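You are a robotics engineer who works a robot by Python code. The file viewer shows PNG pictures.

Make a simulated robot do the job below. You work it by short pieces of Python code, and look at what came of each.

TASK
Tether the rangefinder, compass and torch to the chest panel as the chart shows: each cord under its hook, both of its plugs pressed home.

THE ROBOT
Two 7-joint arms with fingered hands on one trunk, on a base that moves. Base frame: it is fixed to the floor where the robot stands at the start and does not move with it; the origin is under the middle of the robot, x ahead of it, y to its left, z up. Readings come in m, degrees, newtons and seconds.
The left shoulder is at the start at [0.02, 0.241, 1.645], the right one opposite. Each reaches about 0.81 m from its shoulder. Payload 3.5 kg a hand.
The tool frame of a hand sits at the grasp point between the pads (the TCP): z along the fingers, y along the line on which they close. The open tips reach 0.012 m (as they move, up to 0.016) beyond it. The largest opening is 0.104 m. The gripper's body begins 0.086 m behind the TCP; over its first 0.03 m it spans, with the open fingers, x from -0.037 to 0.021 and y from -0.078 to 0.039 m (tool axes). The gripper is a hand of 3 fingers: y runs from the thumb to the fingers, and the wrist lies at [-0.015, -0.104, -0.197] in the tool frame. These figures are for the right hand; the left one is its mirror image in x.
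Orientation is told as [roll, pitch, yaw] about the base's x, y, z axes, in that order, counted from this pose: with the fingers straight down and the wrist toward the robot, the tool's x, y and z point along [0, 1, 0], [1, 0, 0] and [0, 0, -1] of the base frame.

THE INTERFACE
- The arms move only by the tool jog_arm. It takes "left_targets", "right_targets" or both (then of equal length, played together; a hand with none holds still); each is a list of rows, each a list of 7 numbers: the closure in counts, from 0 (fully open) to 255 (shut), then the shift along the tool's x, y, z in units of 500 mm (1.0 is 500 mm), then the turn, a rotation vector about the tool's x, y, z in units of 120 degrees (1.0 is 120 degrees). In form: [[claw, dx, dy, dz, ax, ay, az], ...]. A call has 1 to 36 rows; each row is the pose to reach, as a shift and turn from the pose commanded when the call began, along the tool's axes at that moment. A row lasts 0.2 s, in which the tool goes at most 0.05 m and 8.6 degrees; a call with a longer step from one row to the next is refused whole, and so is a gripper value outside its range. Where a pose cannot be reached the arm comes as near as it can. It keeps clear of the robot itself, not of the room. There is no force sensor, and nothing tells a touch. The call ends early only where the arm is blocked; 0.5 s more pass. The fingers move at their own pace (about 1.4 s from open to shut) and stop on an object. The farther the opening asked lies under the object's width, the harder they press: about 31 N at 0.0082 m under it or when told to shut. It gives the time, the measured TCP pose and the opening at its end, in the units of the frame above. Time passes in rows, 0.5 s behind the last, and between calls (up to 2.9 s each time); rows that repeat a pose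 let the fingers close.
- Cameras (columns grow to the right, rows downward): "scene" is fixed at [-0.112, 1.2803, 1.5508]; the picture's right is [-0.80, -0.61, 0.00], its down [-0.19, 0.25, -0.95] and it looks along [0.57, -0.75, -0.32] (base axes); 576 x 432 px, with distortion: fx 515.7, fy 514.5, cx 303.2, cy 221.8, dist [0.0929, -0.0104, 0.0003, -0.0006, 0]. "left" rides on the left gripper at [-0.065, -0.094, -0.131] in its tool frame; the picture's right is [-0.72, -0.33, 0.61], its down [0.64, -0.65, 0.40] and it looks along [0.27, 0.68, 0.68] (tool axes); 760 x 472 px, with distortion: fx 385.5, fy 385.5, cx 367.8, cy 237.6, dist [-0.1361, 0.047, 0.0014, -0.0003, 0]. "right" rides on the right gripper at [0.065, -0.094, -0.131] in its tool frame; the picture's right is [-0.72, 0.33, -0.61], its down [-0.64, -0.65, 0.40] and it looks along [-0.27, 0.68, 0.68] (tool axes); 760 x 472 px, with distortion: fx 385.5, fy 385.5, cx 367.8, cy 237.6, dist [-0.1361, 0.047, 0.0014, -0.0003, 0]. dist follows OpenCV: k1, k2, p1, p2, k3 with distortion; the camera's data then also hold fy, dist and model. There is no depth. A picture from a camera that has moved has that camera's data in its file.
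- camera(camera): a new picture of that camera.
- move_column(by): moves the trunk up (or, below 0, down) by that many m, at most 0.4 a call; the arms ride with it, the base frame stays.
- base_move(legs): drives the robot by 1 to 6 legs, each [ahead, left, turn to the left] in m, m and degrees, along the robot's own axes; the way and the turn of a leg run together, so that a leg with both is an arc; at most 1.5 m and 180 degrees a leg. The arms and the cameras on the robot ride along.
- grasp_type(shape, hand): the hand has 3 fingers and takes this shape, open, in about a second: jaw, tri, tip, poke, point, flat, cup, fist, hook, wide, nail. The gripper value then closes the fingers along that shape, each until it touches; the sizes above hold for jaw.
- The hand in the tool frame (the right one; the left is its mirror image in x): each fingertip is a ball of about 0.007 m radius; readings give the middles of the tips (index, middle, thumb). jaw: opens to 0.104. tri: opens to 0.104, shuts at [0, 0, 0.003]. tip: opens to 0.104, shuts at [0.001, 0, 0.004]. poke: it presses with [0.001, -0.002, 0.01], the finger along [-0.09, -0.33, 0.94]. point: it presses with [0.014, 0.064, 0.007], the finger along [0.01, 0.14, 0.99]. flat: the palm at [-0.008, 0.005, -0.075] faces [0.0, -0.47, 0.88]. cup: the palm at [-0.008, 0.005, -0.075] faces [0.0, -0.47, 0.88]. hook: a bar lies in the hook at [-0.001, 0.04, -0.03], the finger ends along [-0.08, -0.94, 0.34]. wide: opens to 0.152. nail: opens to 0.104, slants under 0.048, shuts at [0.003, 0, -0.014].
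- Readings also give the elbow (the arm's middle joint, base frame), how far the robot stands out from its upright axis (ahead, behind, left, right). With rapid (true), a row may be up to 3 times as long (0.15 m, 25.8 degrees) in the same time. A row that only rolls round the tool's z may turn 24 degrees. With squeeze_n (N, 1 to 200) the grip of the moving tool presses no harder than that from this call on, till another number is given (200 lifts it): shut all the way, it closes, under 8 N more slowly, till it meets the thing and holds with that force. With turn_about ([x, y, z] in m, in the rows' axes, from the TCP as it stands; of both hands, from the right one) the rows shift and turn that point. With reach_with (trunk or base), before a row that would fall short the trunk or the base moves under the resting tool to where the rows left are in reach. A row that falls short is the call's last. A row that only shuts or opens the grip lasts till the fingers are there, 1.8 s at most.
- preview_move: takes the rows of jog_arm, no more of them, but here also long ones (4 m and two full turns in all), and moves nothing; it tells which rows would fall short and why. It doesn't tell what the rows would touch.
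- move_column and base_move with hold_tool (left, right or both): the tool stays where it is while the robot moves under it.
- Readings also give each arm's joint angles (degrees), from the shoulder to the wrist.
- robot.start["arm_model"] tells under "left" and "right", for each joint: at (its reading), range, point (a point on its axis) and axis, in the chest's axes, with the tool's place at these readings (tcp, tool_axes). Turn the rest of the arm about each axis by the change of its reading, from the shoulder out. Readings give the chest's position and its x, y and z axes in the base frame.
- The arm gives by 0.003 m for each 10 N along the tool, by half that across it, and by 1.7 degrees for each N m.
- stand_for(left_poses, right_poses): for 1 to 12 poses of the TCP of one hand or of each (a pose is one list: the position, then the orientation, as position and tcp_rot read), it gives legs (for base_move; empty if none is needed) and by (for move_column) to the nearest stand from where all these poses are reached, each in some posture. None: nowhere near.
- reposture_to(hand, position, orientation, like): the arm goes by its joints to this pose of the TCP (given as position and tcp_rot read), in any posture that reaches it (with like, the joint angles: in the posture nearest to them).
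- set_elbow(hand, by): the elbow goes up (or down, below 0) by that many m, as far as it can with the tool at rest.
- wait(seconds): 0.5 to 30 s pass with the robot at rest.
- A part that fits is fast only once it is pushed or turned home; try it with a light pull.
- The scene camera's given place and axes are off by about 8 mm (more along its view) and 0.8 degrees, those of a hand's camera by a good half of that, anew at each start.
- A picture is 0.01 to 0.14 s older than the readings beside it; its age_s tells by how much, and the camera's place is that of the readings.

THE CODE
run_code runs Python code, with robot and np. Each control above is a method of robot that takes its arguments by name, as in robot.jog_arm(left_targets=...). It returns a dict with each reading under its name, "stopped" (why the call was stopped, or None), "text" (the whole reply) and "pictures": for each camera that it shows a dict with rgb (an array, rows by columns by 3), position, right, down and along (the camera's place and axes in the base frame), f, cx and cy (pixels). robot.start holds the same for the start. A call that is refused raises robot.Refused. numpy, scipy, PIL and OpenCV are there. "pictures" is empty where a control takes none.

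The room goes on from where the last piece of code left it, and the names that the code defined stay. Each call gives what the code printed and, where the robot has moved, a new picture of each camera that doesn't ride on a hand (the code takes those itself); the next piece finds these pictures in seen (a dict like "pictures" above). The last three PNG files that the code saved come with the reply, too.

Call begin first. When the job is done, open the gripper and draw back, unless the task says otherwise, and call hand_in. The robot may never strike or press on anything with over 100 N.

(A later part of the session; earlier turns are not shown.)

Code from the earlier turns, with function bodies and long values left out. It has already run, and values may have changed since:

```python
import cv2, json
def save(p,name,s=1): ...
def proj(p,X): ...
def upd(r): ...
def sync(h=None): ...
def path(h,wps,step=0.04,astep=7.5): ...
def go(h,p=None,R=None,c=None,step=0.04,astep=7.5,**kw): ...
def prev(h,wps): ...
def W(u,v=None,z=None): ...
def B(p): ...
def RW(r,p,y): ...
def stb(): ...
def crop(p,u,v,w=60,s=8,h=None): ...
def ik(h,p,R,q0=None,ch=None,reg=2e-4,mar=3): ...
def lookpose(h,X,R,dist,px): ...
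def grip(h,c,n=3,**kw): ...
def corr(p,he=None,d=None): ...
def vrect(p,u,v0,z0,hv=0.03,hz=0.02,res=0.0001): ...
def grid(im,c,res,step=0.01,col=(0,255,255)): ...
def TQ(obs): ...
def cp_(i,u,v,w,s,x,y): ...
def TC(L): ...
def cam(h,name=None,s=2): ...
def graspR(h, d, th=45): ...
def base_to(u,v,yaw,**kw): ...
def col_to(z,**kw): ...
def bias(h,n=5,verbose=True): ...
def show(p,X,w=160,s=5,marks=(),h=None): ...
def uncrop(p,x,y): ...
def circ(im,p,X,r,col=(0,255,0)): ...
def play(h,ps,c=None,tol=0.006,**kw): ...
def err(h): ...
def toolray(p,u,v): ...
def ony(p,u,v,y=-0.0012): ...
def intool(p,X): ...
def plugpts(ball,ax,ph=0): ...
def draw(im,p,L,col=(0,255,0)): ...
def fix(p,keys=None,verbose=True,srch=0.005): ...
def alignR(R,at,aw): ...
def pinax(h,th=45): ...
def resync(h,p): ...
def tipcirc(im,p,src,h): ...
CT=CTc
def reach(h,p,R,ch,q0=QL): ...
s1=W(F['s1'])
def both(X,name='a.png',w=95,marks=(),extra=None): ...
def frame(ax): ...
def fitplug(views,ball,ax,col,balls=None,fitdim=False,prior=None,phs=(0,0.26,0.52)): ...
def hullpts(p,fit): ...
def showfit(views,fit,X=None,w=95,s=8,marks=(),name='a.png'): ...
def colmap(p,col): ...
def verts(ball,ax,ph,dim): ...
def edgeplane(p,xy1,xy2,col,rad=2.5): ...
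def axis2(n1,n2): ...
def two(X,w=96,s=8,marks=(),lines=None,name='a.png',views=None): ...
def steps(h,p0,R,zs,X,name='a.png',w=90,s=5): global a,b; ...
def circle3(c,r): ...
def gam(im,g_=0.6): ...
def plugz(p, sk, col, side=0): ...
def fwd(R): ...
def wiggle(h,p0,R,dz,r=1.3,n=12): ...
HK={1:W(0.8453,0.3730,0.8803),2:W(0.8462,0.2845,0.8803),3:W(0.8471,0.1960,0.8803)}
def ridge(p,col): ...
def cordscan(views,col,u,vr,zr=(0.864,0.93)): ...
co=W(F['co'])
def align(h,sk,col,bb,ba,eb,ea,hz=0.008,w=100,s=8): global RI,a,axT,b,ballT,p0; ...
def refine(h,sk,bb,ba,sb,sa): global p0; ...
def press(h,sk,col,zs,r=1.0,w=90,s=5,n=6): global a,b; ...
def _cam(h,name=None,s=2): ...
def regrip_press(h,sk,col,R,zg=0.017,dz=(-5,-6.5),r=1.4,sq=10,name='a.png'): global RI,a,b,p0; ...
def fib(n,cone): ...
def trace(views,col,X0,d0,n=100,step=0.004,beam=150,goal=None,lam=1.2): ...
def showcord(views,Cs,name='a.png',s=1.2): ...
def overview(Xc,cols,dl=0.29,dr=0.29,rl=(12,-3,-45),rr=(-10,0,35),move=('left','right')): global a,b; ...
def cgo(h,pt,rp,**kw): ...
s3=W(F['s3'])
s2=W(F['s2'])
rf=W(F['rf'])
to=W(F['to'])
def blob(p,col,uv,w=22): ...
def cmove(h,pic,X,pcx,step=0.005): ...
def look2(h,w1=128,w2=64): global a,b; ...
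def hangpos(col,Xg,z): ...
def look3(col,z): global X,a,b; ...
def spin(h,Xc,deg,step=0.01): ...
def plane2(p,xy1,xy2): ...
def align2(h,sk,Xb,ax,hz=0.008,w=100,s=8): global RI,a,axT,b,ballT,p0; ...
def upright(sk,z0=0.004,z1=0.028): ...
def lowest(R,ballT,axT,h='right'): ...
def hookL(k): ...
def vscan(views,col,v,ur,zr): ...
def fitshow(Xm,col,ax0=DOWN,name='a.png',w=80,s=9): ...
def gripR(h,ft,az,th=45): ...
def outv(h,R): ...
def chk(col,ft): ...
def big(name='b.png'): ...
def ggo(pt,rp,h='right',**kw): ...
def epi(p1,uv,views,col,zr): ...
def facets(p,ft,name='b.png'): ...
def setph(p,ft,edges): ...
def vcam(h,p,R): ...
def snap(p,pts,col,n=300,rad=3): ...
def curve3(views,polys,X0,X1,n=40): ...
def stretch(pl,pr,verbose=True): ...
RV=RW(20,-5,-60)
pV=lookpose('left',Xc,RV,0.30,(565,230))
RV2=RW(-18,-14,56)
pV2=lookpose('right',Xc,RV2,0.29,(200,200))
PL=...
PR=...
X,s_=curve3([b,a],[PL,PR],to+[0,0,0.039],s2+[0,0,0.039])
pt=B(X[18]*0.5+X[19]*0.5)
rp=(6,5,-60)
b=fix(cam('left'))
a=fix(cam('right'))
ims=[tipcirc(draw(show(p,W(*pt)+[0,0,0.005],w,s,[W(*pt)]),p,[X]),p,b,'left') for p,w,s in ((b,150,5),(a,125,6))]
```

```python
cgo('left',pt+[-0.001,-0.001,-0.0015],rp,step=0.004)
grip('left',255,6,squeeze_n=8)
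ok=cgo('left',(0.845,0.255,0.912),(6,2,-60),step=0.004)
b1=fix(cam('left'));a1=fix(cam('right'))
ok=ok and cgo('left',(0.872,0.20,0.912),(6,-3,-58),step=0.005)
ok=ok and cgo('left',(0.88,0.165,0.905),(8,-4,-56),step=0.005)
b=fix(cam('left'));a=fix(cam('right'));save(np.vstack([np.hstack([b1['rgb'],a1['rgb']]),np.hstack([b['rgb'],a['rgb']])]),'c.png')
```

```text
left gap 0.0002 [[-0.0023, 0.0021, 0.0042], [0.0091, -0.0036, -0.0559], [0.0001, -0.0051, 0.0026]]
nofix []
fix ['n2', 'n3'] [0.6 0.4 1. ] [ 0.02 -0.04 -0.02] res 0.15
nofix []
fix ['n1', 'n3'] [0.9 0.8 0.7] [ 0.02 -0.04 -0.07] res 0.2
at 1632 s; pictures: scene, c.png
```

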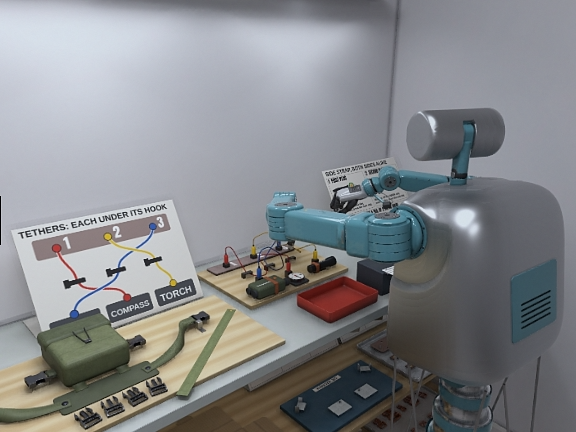

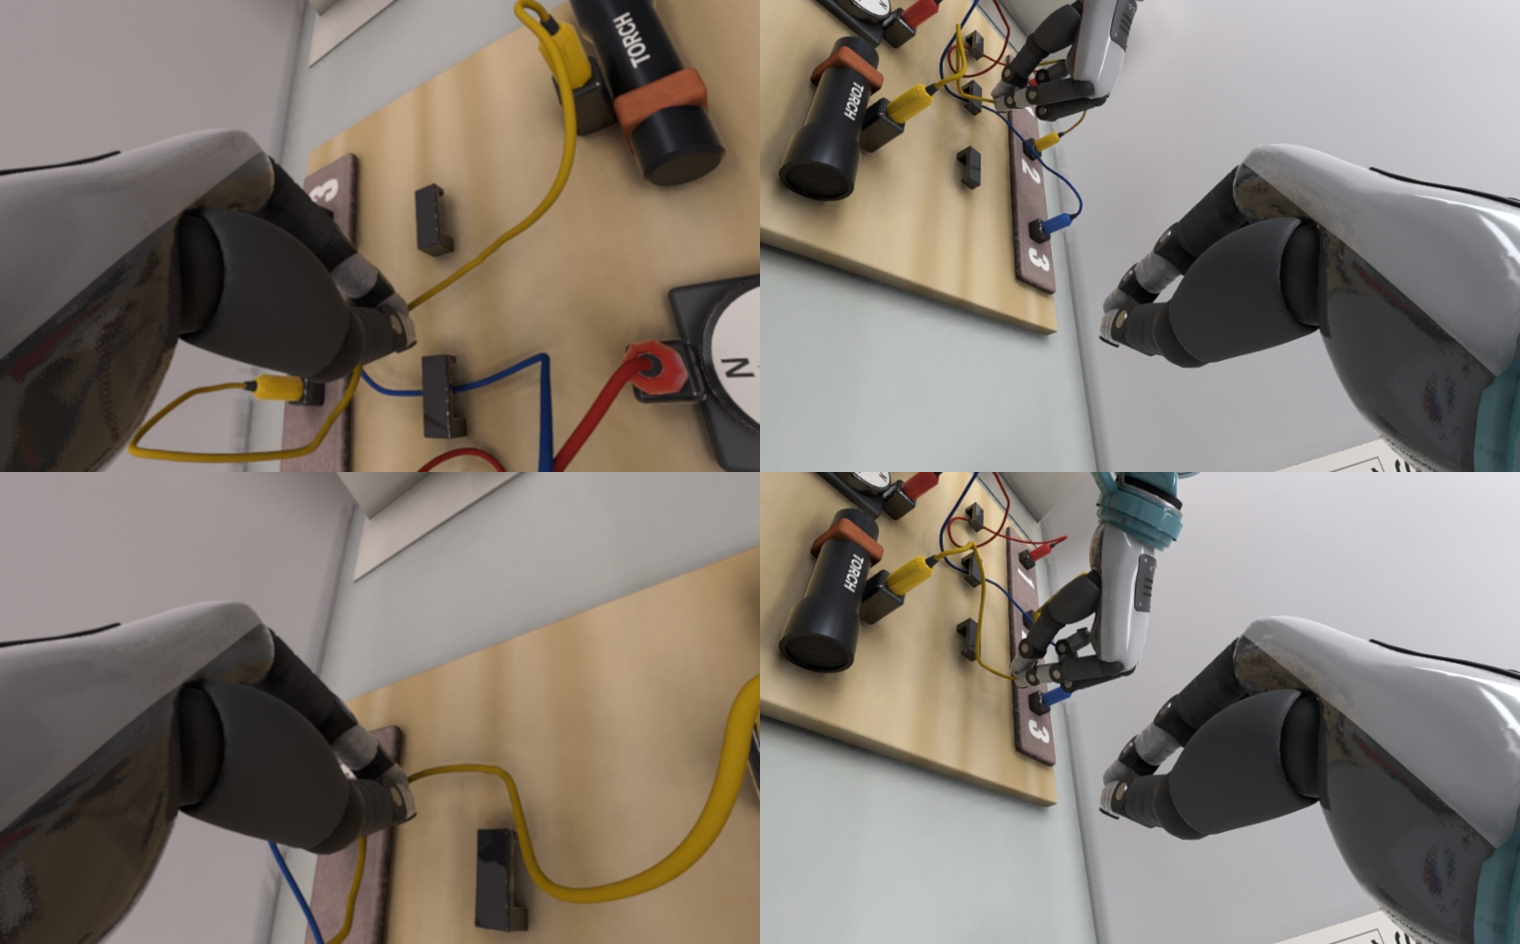

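```python
for uv in [(425,773-472),(460,768-472),(498,770-472),(515,795-472),(525,840-472)]: print(epi(b,uv,[a],'yellow',(0.88,0.94)))
ok=cgo('left',(0.877,0.163,0.885),(16,-4,-56),step=0.004,astep=2)
ok=ok and cgo('left',(0.876,0.164,0.8745),(22,-3,-58),step=0.003,astep=2);upd(robot.wait(seconds=0.5))
b=fix(cam('left'));a=fix(cam('right'));print(err('left'))
save(np.hstack([show(p,W(0.845,0.175,0.875),w,s) for p,w,s in ((b,260,3),(a,130,6))]),'a.png');save(np.hstack([b['rgb'],a['rgb']]),'c.png')
```

```text
(array([0.8674, 0.1565, 0.898 ]), 0.469)
(array([0.8519, 0.1556, 0.8956]), 0.528)
(array([0.8356, 0.1582, 0.8952]), 0.532)
(array([0.8228, 0.1709, 0.9074]), 0.522)
(array([0.8154, 0.1856, 0.9164]), 0.532)
nofix []
nofix ['n3']
[-0.  -1.  -1.4]
at 1638 s; pictures: scene, a.png, c.png
```

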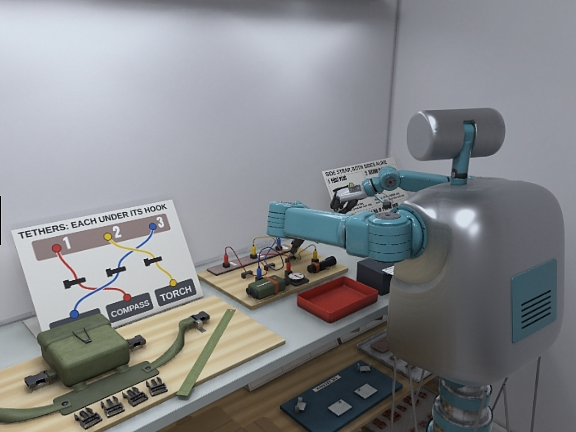

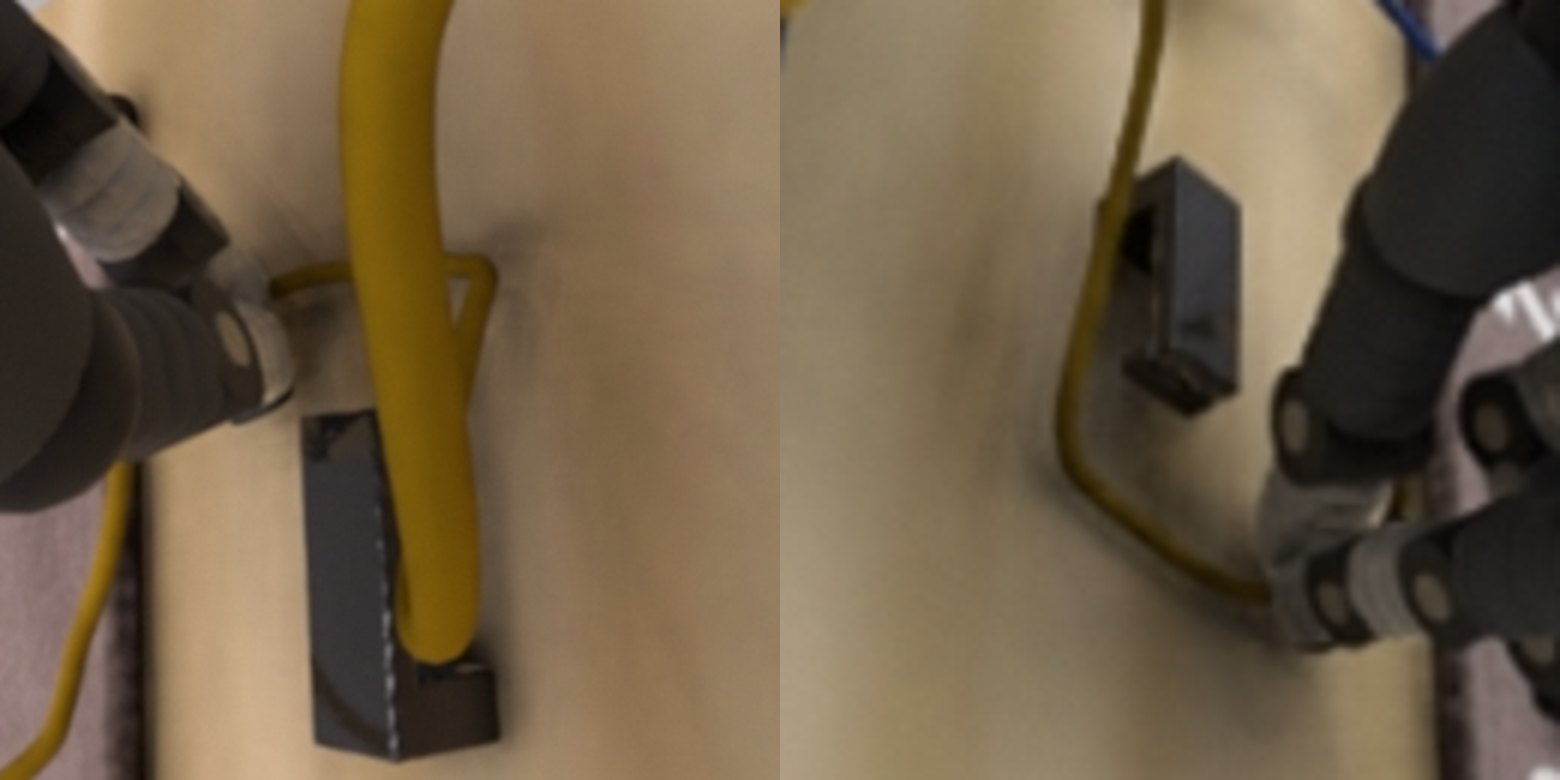

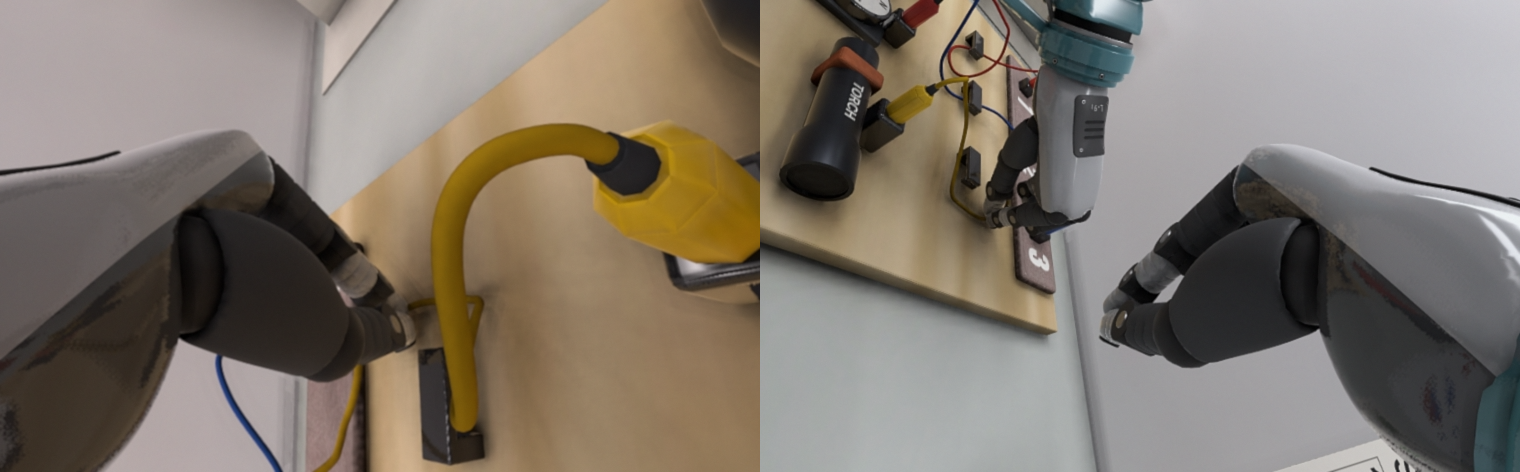

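```python
print(B(b['position']))
Y=stretch([(280,287),(310,277),(345,269),(400,265),(450,264),(480,264)],[(1265-780,595),(1230-780,584),(1180-780,557),(1130-780,520),(1090-780,488)])
```

```text
[0.7437 0.1852 0.9692]
[0.8705 0.1576 0.8686] 0.0
[0.8679 0.1572 0.8681] 0.0
[0.8655 0.1571 0.8676] 0.0
[0.8632 0.1572 0.867 ] 0.0
[0.8607 0.1573 0.8668] 0.0
[0.8584 0.1576 0.8665] 0.0
[0.8559 0.1577 0.8664] 0.0
[0.8535 0.1581 0.8663] 0.0
[0.8513 0.1586 0.8661] 0.0
[0.849  0.1589 0.8661] 0.0
[0.8466 0.1591 0.8663] 0.0
[0.8443 0.1596 0.8662] 0.0
[0.8421 0.16   0.8662] 0.0
[0.8399 0.1604 0.8661] 0.0
at 1638 s; pictures: none, as the robot has not moved
```

```python
ok=cgo('left',(0.874,0.175,0.8752),(18,-3,-60),step=0.002,astep=1)
ok=ok and cgo('left',(0.875,0.203,0.8755),(15,-2,-64),step=0.002,astep=1);upd(robot.wait(seconds=0.5))
b=fix(cam('left'));a=fix(cam('right'));print(err('left'))
save(np.hstack([show(p,W(0.845,0.19,0.875),w,s) for p,w,s in ((b,260,3),(a,130,6))]),'a.png');save(np.hstack([b['rgb'],a['rgb']]),'c.png')
```

```text
nofix []
nofix ['n3']
[ 0.1  0.1 -1.6]
at 1646 s; pictures: scene, a.png, c.png
```

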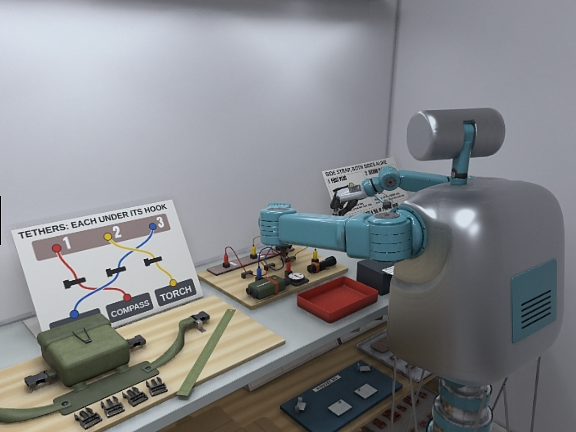

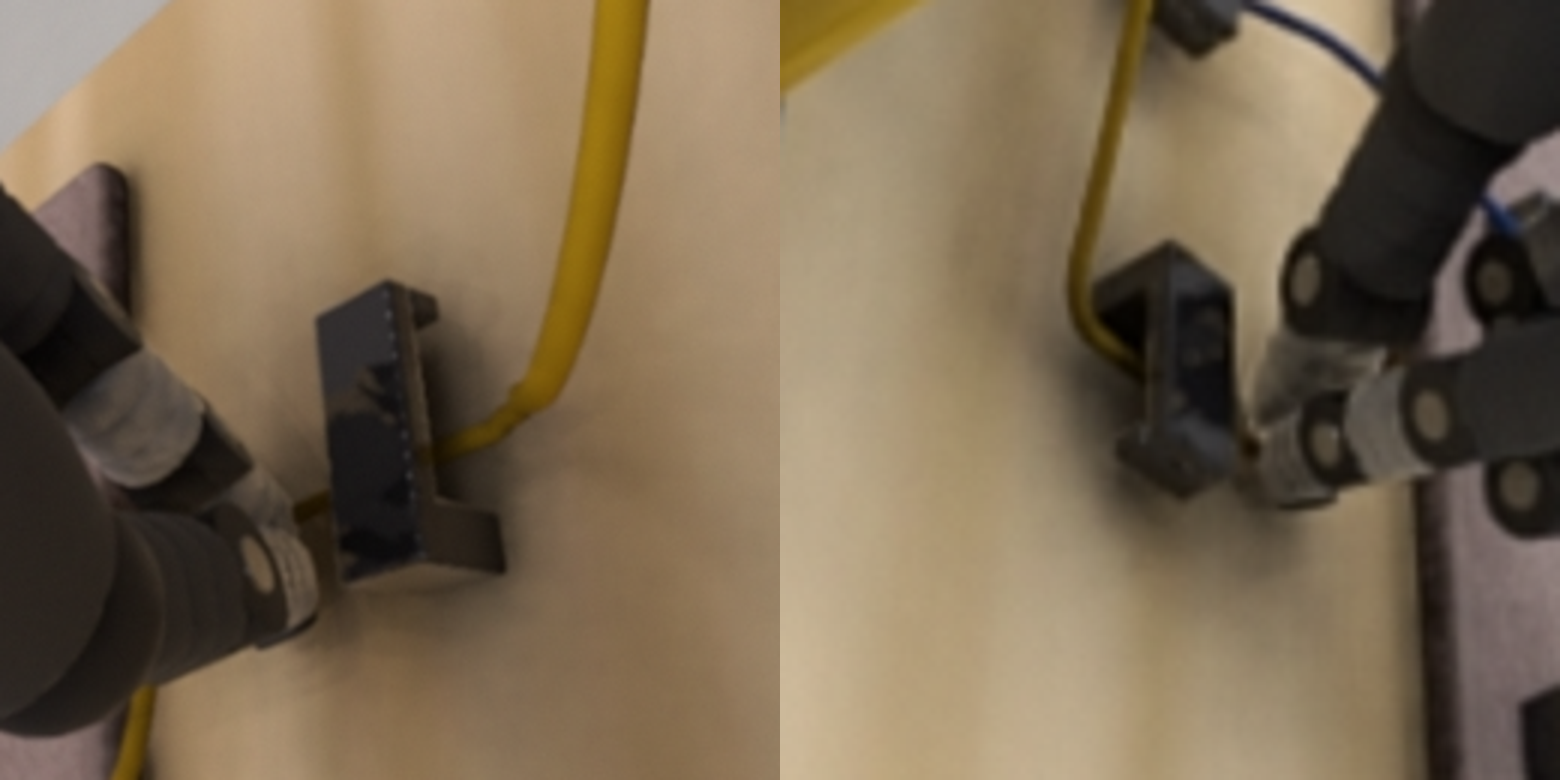

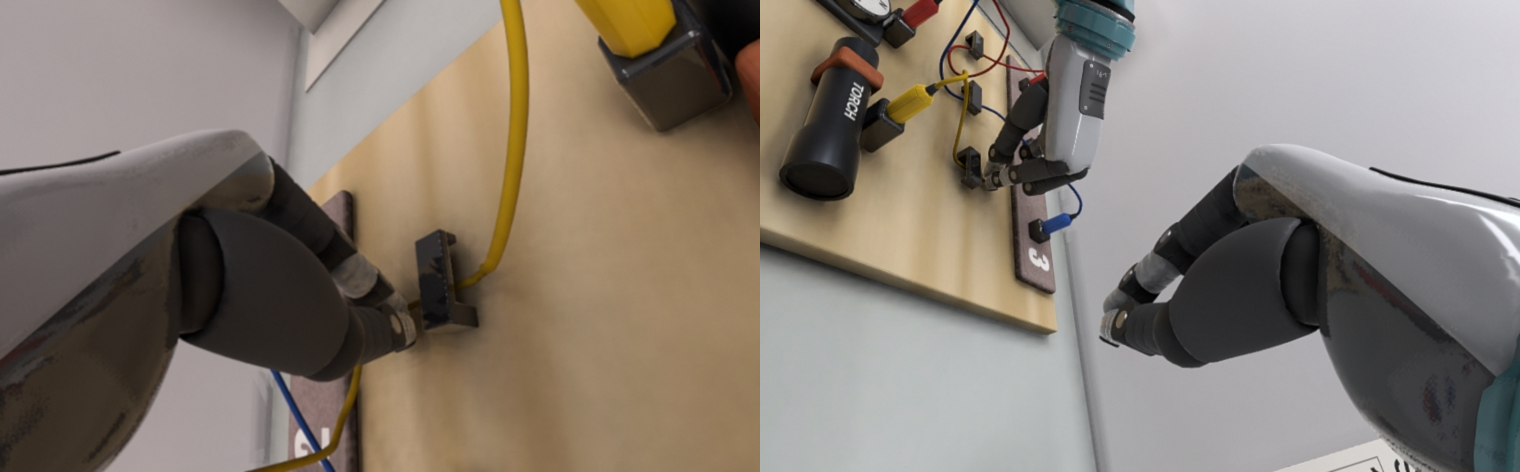

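```python
cgo('left',(0.877,0.207,0.882),(8,-1,-64),step=0.002,astep=1.5)
grip('left',232,4);grip('left',205,3);upd(robot.wait(seconds=1))
b1=fix(cam('left'));a1=fix(cam('right'))
i1=[show(p,W(0.855,0.205,0.885),w,s) for p,w,s in ((b1,260,3),(a1,130,6))]
save(np.hstack(i1),'a.png');save(np.hstack([b1['rgb'],a1['rgb']]),'c.png')
```

```text
left gap 0.0095 [[-0.001, 0.0118, 0.0039], [0.0092, -0.0034, -0.0469], [-0.0002, -0.0134, 0.0033]]
left gap 0.0195 [[-0.0002, 0.017, 0.0032], [0.0092, -0.0034, -0.0469], [0.0003, -0.018, 0.0033]]
nofix []
nofix ['n3']
at 1654 s; pictures: scene, a.png, c.png
```

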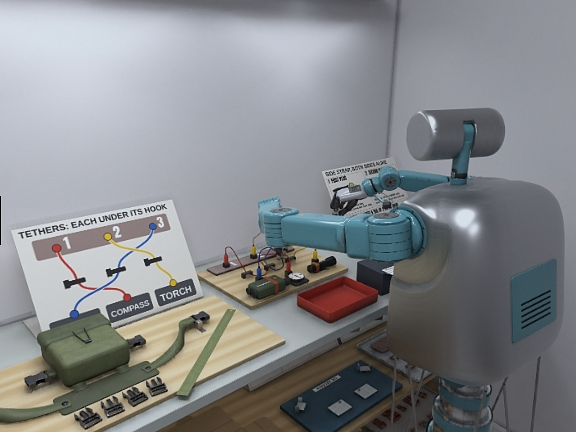

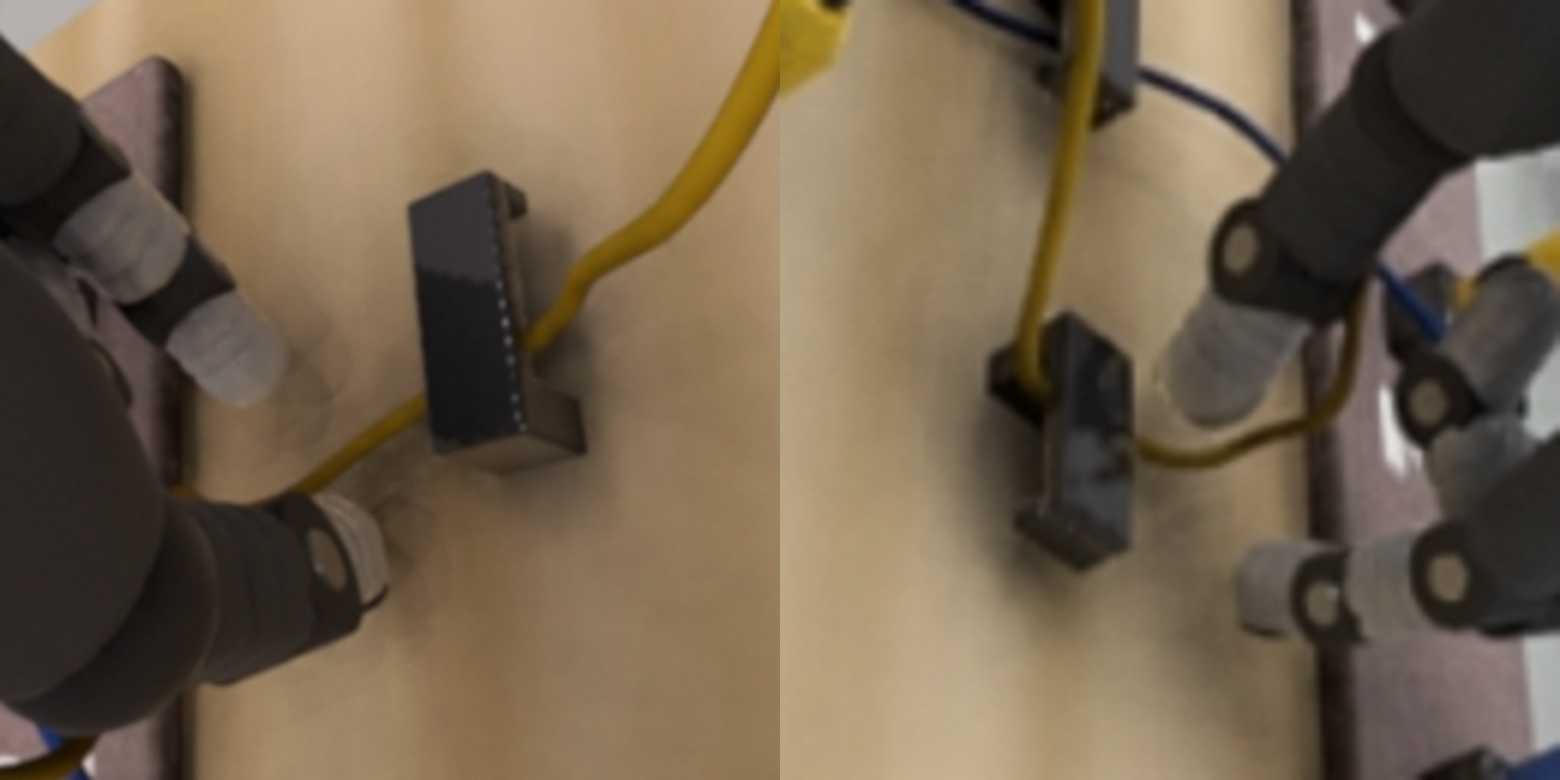

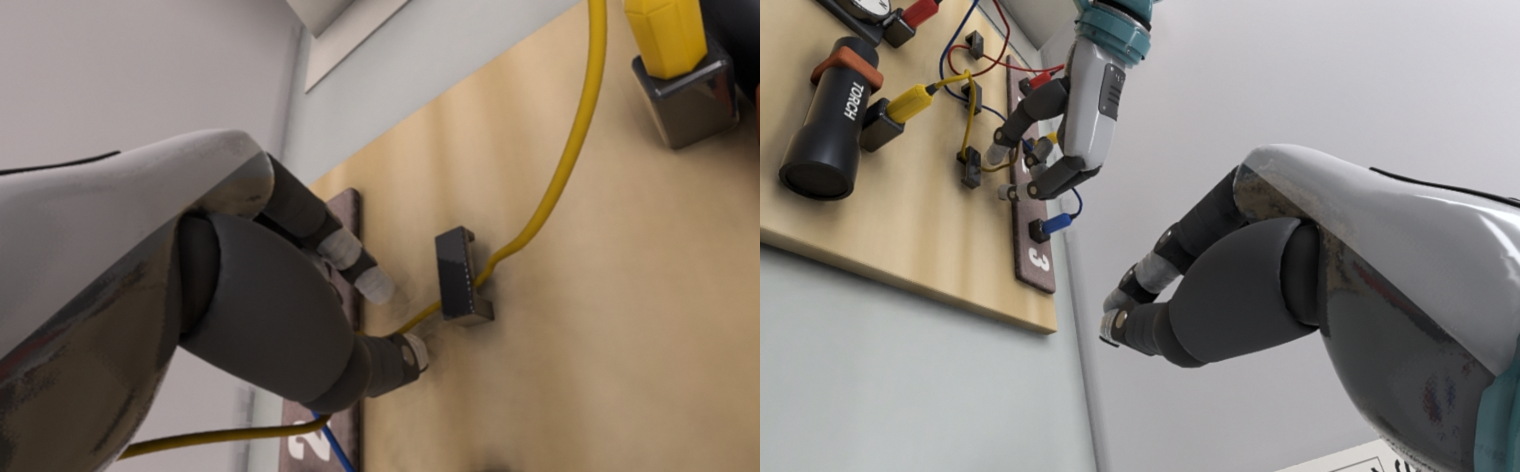

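```python
cgo('left',(0.868,0.203,0.92),(8,-1,-62),step=0.004)
cgo('left',(0.84,0.20,1.04),(10,-3,-60),step=0.008)
go('left',pV+W(-0.02,0,0.03),RV,step=0.02)
go('right',pV2+W(-0.01,0,0.02),RV2,step=0.02,astep=5)
upd(robot.wait(seconds=8))
b=fix(cam('left'));a=fix(cam('right'));save(np.hstack([b['rgb'],a['rgb']]),'c.png');stb()
save(np.vstack([np.hstack([show(p,HK[k],80,6) for k in (1,2,3)]) for p in (b,a)]),'a.png')
```

```text
fix ['n1', 'n2', 'n3'] [-0.9 -0.5 -0.9] [-0.02  0.05  0.  ] res 0.1
fix ['n1', 'n3'] [0.9 0.1 1.3] [ 0.04 -0.05 -0.04] res 0.125
left B [0.8346 0.3002 1.0836] [ 19.9  -4.8 -60. ] gap 0.0195 tip q [114.5, 44.1, -93.3, 89.8, 89.7, -52.8, -12.7] elb [0.534 0.571 1.221]
right B [0.8402 0.1056 1.0311] [-18.  -13.8  56.2] gap 0.0 tip q [93.1, 23.2, -74.6, 82.7, 66.3, -50.7, -1.9] elb [ 0.536 -0.194  1.14 ]
t 1673.9 base [0.1946 0.1628] -4.0 chest [0.2535 0.159  1.1658] [0.9535, -0.2539, -0.1623] [-0.26, 0.494] [0.672, 0.24, 0.497, 0.406]
at 1674 s; pictures: scene, c.png, a.png
```

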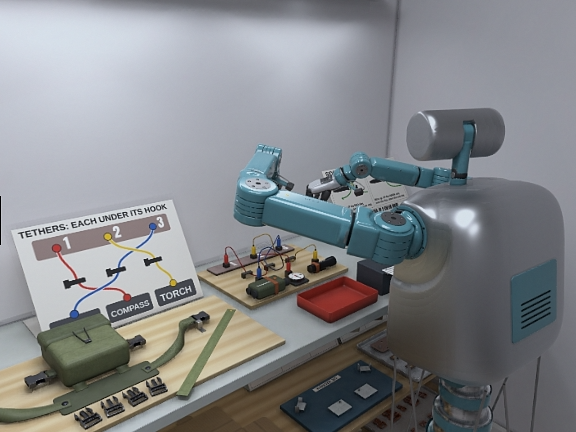

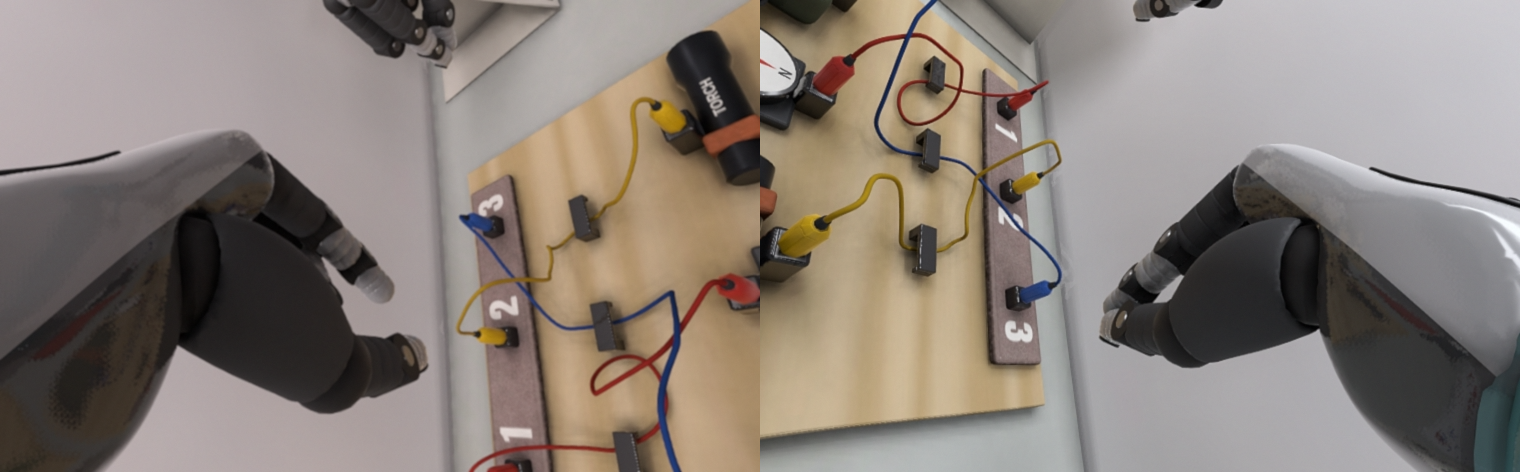

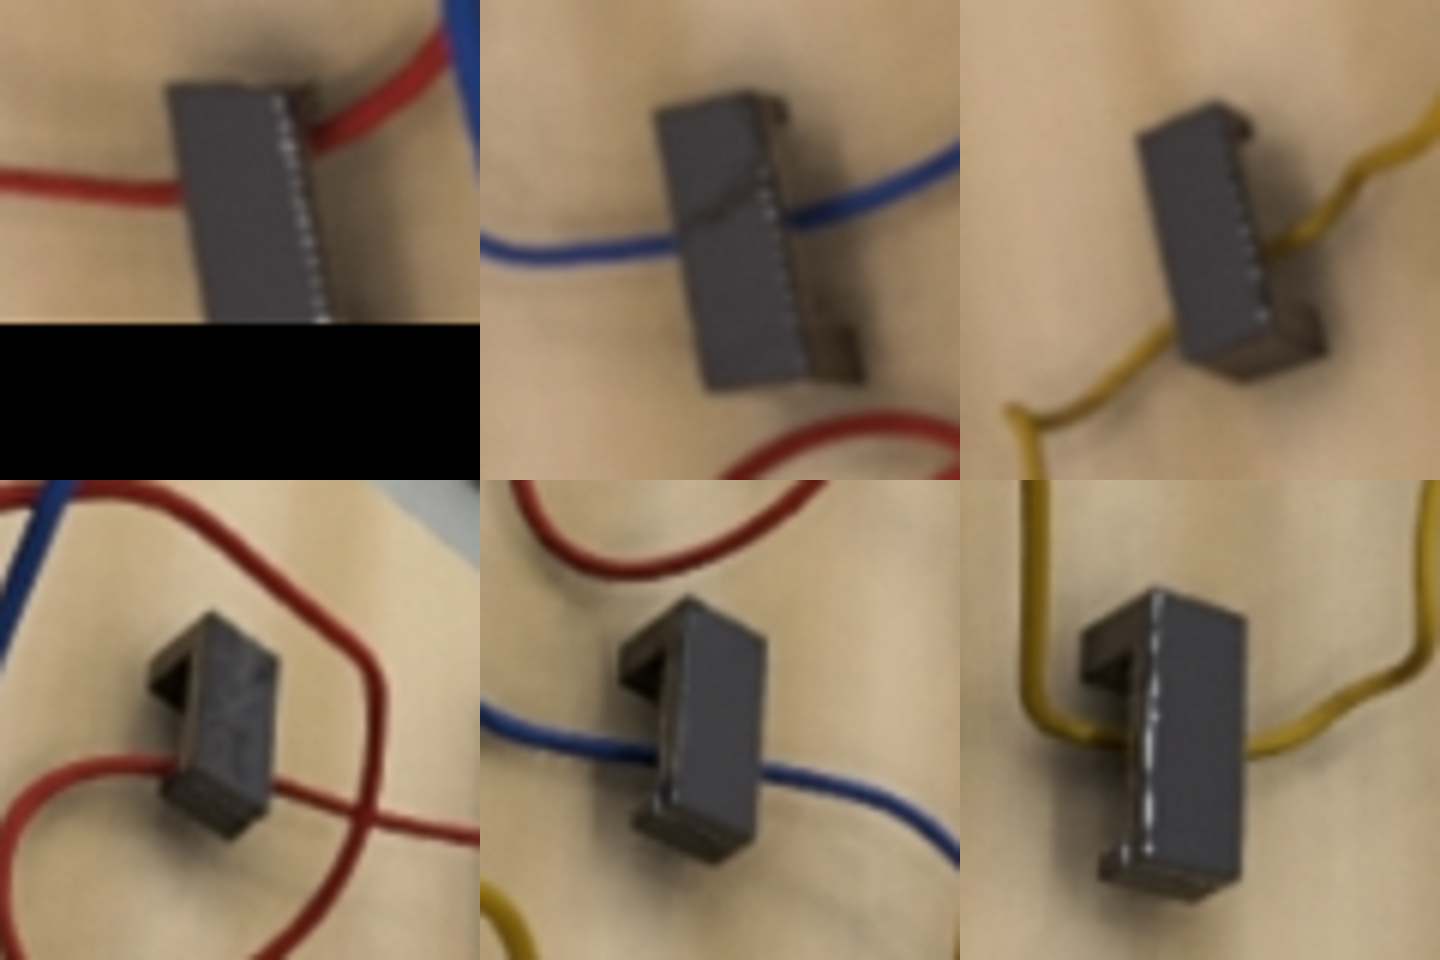

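```python
PLG=dict(s1=(s1,'red'),s2=(s2,'yellow'),s3=(s3,'blue'),co=(co,'red'),to=(to,'yellow'),rf=(rf,'blue'))
def plugs(p,keys=None,w=70,s=5):
    ims=[]
    for k in (keys or PLG):
        sk_,col=PLG[k];uv=proj(p,sk_+[0,0,0.012])[0];d=p['position']-sk_
        if not(20<uv[0]<740 and 20<uv[1]<452): continue
        print(k,plugz(p,sk_,col),'dist',round(np.linalg.norm(d),2),'el',round(np.degrees(np.arcsin(d[2]/np.linalg.norm(d)))))
        ww=int(0.05*p['f']/np.linalg.norm(d));im=draw(show(p,sk_+[0,0,0.012],ww,max(1,400//ww+1)),p,[circle3(sk_,0.0066),circle3(sk_+[0,0,0.024],0.0066)]);ims.append(cv2.resize(im,(400,400)))
    return ims
i1=plugs(a);i2=plugs(b)
RO=RW(-25,-25,62);pO=lookpose('right',s3+[0,0,0.01],RO,0.24,(230,200));print(B(pO),B(pO+RO@CT['right'][0]))
t=prev('right',[(pO,RO)]).split('\n')[0];print(t)
```

```text
s1 (np.float64(0.3), np.float64(29.1)) dist 0.46 el 29
s2 (np.float64(0.6), np.float64(28.9)) dist 0.39 el 34
s3 (np.float64(0.5), np.float64(29.1)) dist 0.34 el 40
co (np.float64(0.3), np.float64(28.7)) dist 0.31 el 45
to (np.float64(2.3), np.float64(28.7)) dist 0.24 el 61
s2 (np.float64(0.7), np.float64(28.8)) dist 0.37 el 51
s3 (np.float64(0.7), np.float64(29.3)) dist 0.4 el 45
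co (np.float64(24.0), np.float64(33.1)) dist 0.29 el 76
to (np.float64(1.3), np.float64(28.3)) dist 0.33 el 58
[0.9357 0.077  0.9605] [0.7772 0.0232 1.002 ]
every row is in reach
at 1677 s; pictures: scene
```

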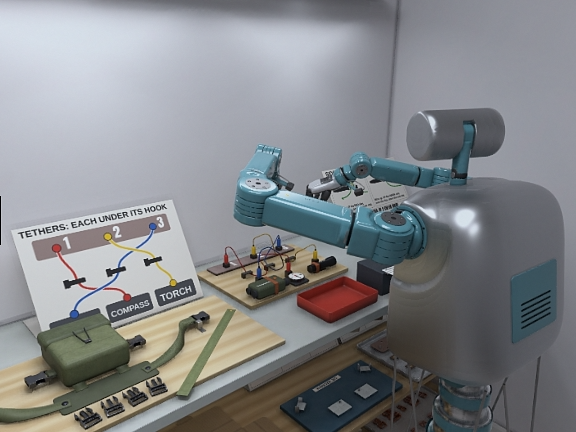

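```python
play('right',path('right',[(W(0.88,0.06,1.03),RO),(pO,RO)],0.02,4));upd(robot.wait(seconds=0.5))
a=fix(cam('right'));i1=plugs(a,['s3','s2','s1'])
pO2=lookpose('right',to+[0,0,0.01],RO,0.24,(230,200));print(B(pO2),B(pO2+RO@CT['right'][0]))
wps=[(W(0.85,0.04,1.0),RO),(pO2+[0,0,0.01],RO)]
t=prev('right',wps).split('\n')[0];print(t)
q,e,ea,pts=ik('right',pO2+[0,0,0.01],RO);print(q.round(0),B(pts[3]),B(pts[5]))
save(np.hstack(i1),'a.png');save(a['rgb'],'c.png')
```

```text
fix ['n1', 'n2', 'n3'] [-0.1  0.5  0. ] [ 0.04 -0.01 -0.05] res 0.125
s3 (np.float64(0.2), np.float64(28.8)) dist 0.25 el 27
s2 (np.float64(0.5), np.float64(28.5)) dist 0.32 el 20
[0.758  0.0701 0.9692] [0.5995 0.0162 1.0107]
every row is in reach
[ 59.  36. -51. 114.  43. -49.  -4.] [ 0.4516 -0.257   1.0099] [ 0.6153 -0.0499  1.1028]
at 1682 s; pictures: scene, a.png, c.png
```

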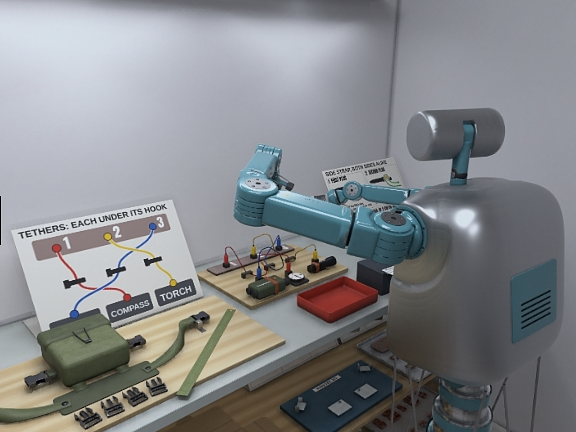

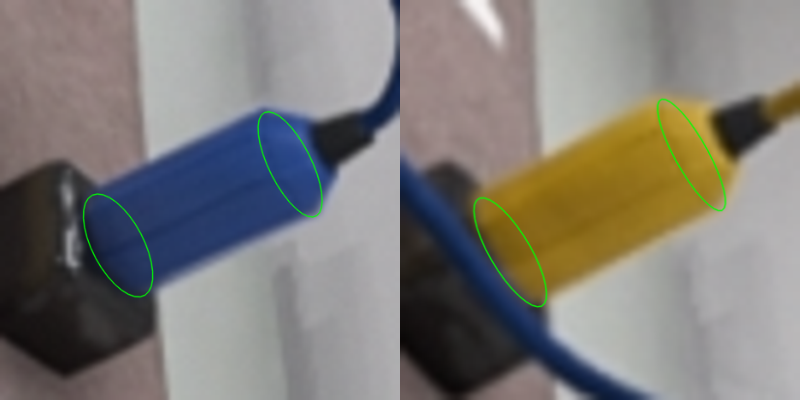

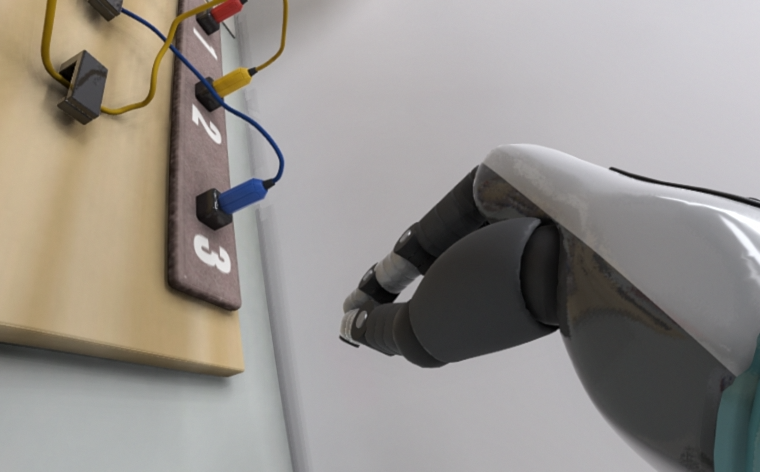

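```python
pO2=lookpose('right',to+[0,0,0.01],RO,0.28,(200,215));print(B(pO2),B(pO2+RO@CT['right'][0]))
play('right',path('right',[(W(0.85,0.04,1.02),RO),(pO2+[0,0,0.005],RO)],0.02,4));upd(robot.wait(seconds=0.5))
a=fix(cam('right'));i1=plugs(a,['to','co','rf','s1'])
RV3=RW(35,-15,-75)
pV3=lookpose('left',rf+[0,0,0.01],RV3,0.30,(505,190));print(B(pV3),B(pV3+RV3@CT['left'][0]))
q,e,ea,pts=ik('left',pV3,RV3);print(q.round(0),e,ea,B(pts[3]),B(pts[5]))
save(np.hstack(i1),'a.png');save(a['rgb'],'c.png')
```

```text
[0.7383 0.0528 1.0054] [ 0.5798 -0.0011  1.0469]
fix ['n2', 'n3', 'cc', 'btn'] [0.9 0.7 1.2] [ 0.02 -0.08 -0.01] res 0.125
to (np.float64(0.3), np.float64(28.7)) dist 0.29 el 32
co (np.float64(0.4), np.float64(28.4)) dist 0.37 el 26
rf (np.float64(-2.2), np.float64(28.6)) dist 0.46 el 19
s1 (np.float64(0.2), np.float64(45.6)) dist 0.55 el 17
[0.7205 0.5204 1.0199] [0.5799 0.5844 1.0653]
[ 114.   95. -105.  110.  126.  -37.  -82.] 1.217286226392628e-05 0.00917203934871772 [0.3135 0.6994 1.158 ] [0.5856 0.6342 1.1574]
at 1688 s; pictures: scene, a.png, c.png
```

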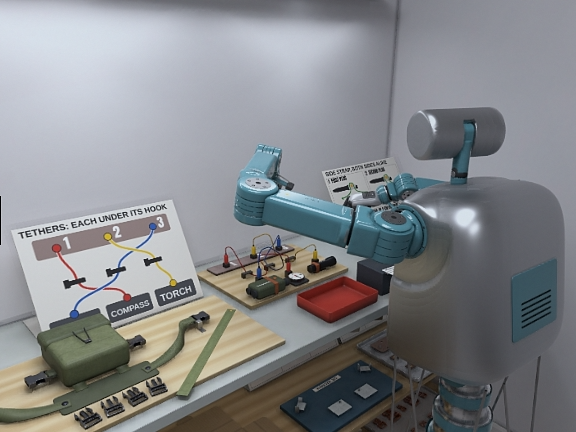

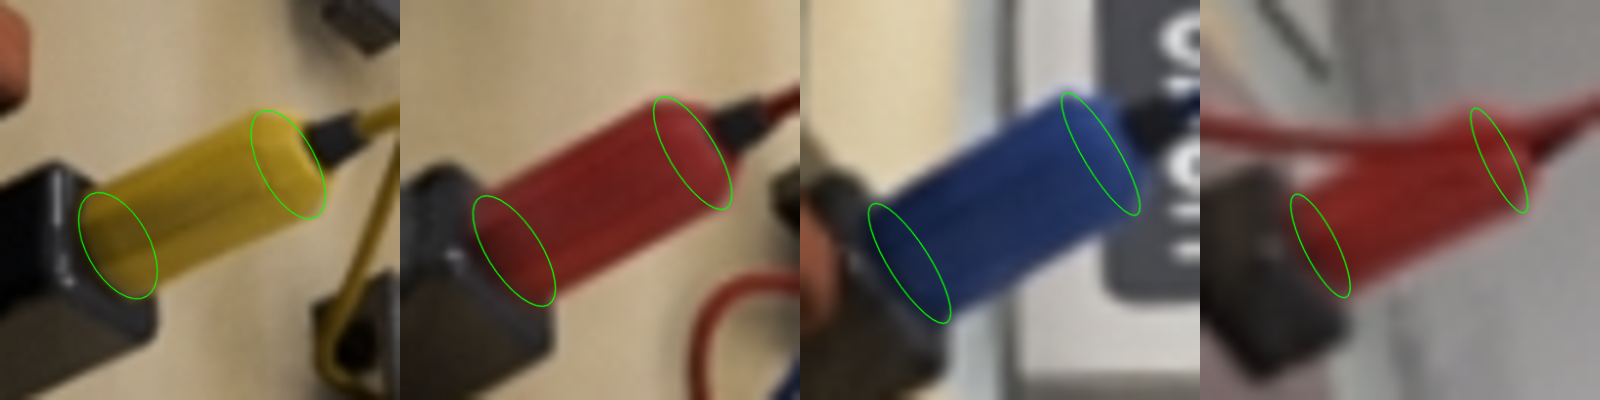

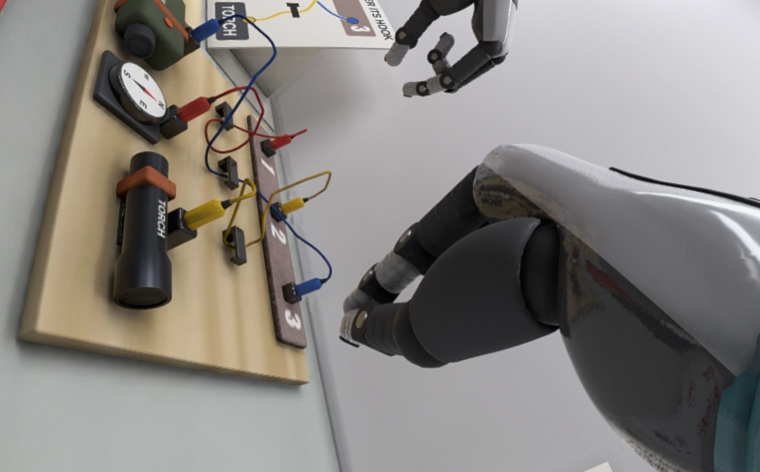

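```python
RV3=RW(32,-8,-62)
pV3=W(0.835,0.41,1.04);print(B(pV3+RV3@CT['left'][0]))
q,e,ea,pts=ik('left',pV3,RV3);print(q.round(0),e,ea,B(pts[3]),B(pts[5]))
t=prev('left',[(W(0.835,0.41,1.085),RV3),(pV3,RV3)]).split('\n')[0];print(t)
if 'every' in t: play('left',path('left',[(W(0.835,0.41,1.085),RV3),(pV3,RV3)],0.02,4))
upd(robot.wait(seconds=0.5))
b=fix(cam('left'));i1=plugs(b,['s1','s2'])
i1+=[cv2.resize(show(b,HK[k],100,4),(400,400)) for k in (1,2)]
save(np.hstack(i1),'a.png');save(b['rgb'],'c.png')
```

```text
[0.6895 0.4377 1.1031]
[109.  63. -96. 100.  81. -39. -23.] 2.5066197855329213e-06 0.0012854738828825569 [0.466  0.6415 1.1885] [0.694  0.4797 1.199 ]
every row is in reach
fix ['n1', 'n2'] [ 0.  -0.5 -1.5] [-0.01  0.02  0.03] res 0.325
s1 (np.float64(0.1), np.float64(28.7)) dist 0.32 el 40
s2 (np.float64(0.1), np.float64(28.5)) dist 0.36 el 36
at 1693 s; pictures: scene, a.png, c.png
```

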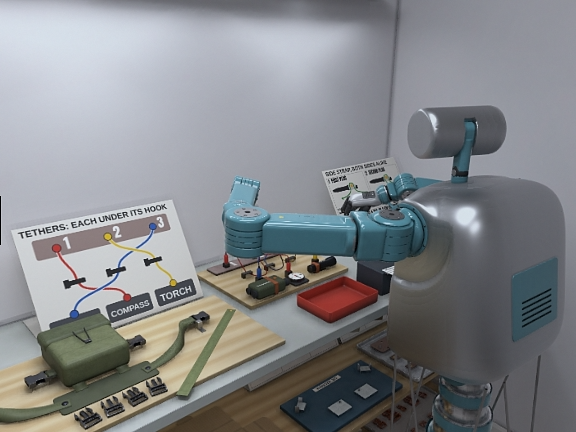

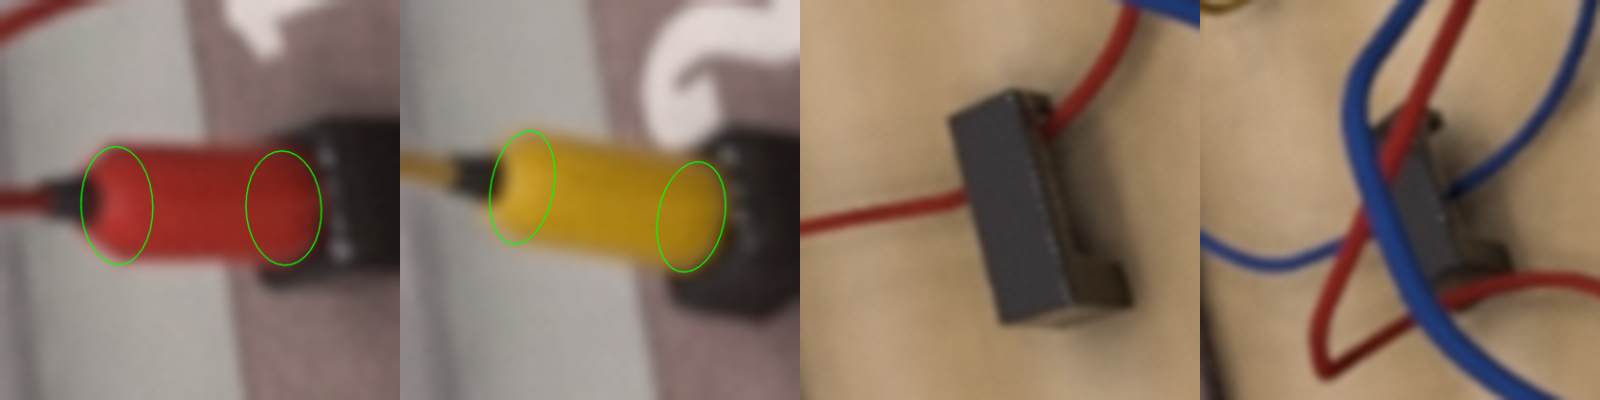

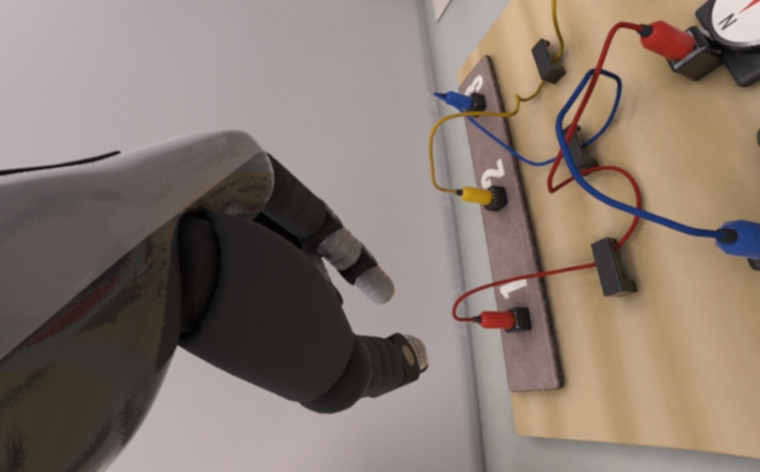

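```python
r=col_to(1.35)
try:
    print(r['text'] if isinstance(r,dict) else r)
except Exception as e:
    print('err',e)
sync()
r=robot.wait(seconds=0.5)
print(r['text'])
```

```text
time: 1698.1
left_position: [0.8987, 0.2433, 1.215]
left_tcp_rot: [31.8, -8.2, -73.2]
left_finger_gap: 0.0195
left_shape: tip
left_fingertips: [[-0.0002, 0.017, 0.0032], [0.0092, -0.0034, -0.0469], [0.0003, -0.018, 0.0033]]
left_joint angles: [73.0, 52.2, -56.0, 88.5, 73.3, -53.8, -35.5]
left_elbow: [0.5681, 0.5108, 1.2938]
right_position: [0.7347, -0.09, 1.185]
right_tcp_rot: [-24.7, -25.0, 51.2]
right_finger_gap: 0.0
right_shape: tip
right_fingertips: [[0.003, 0.0044, 0.0034], [-0.0084, -0.0027, -0.059], [-0.001, -0.0052, 0.0034]]
right_joint angles: [61.6, 40.7, -57.3, 109.2, 52.0, -43.7, -4.5]
right_elbow: [0.3592, -0.3482, 1.2363]
trunk travel left (down, up): [-0.443, 0.311]
robot x, y, heading: [0.2221, 0.1227, -15.0]
stands out: [0.647, 0.24, 0.538, 0.493]
chest position: [0.2387, 0.1185, 1.3492]
chest axes: [[0.9655, -0.2571, -0.0422], [0.2573, 0.9663, 0.0], [0.0408, -0.0109, 0.9991]]
time: 1698.7
left_position: [0.8983, 0.2436, 1.2154]
left_tcp_rot: [31.9, -8.2, -73.2]
left_finger_gap: 0.0195
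left_shape: tip
left_fingertips: [[-0.0002, 0.017, 0.0032], [0.0092, -0.0034, -0.0469], [0.0003, -0.018, 0.0033]]
left_joint angles: [73.1, 52.2, -56.1, 88.5, 73.2, -53.8, -35.5]
left_elbow: [0.566, 0.5095, 1.2945]
right_position: [0.7333, -0.0892, 1.1868]
right_tcp_rot: [-24.8, -25.0, 51.2]
right_finger_gap: 0.0
right_shape: tip
right_fingertips: [[0.003, 0.0044, 0.0034], [-0.0084, -0.0027, -0.059], [-0.001, -0.0052, 0.0034]]
right_joint angles: [61.6, 40.7, -57.2, 109.3, 52.0, -43.8, -4.4]
right_elbow: [0.362, -0.3491, 1.2371]
trunk travel left (down, up): [-0.443, 0.311]
robot x, y, heading: [0.2221, 0.1227, -15.0]
stands out: [0.646, 0.24, 0.538, 0.493]
chest position: [0.2382, 0.1187, 1.3493]
chest axes: [[0.9655, -0.2571, -0.0418], [0.2573, 0.9663, 0.0], [0.0404, -0.0108, 0.9991]]
at 1699 s; pictures: scene
```

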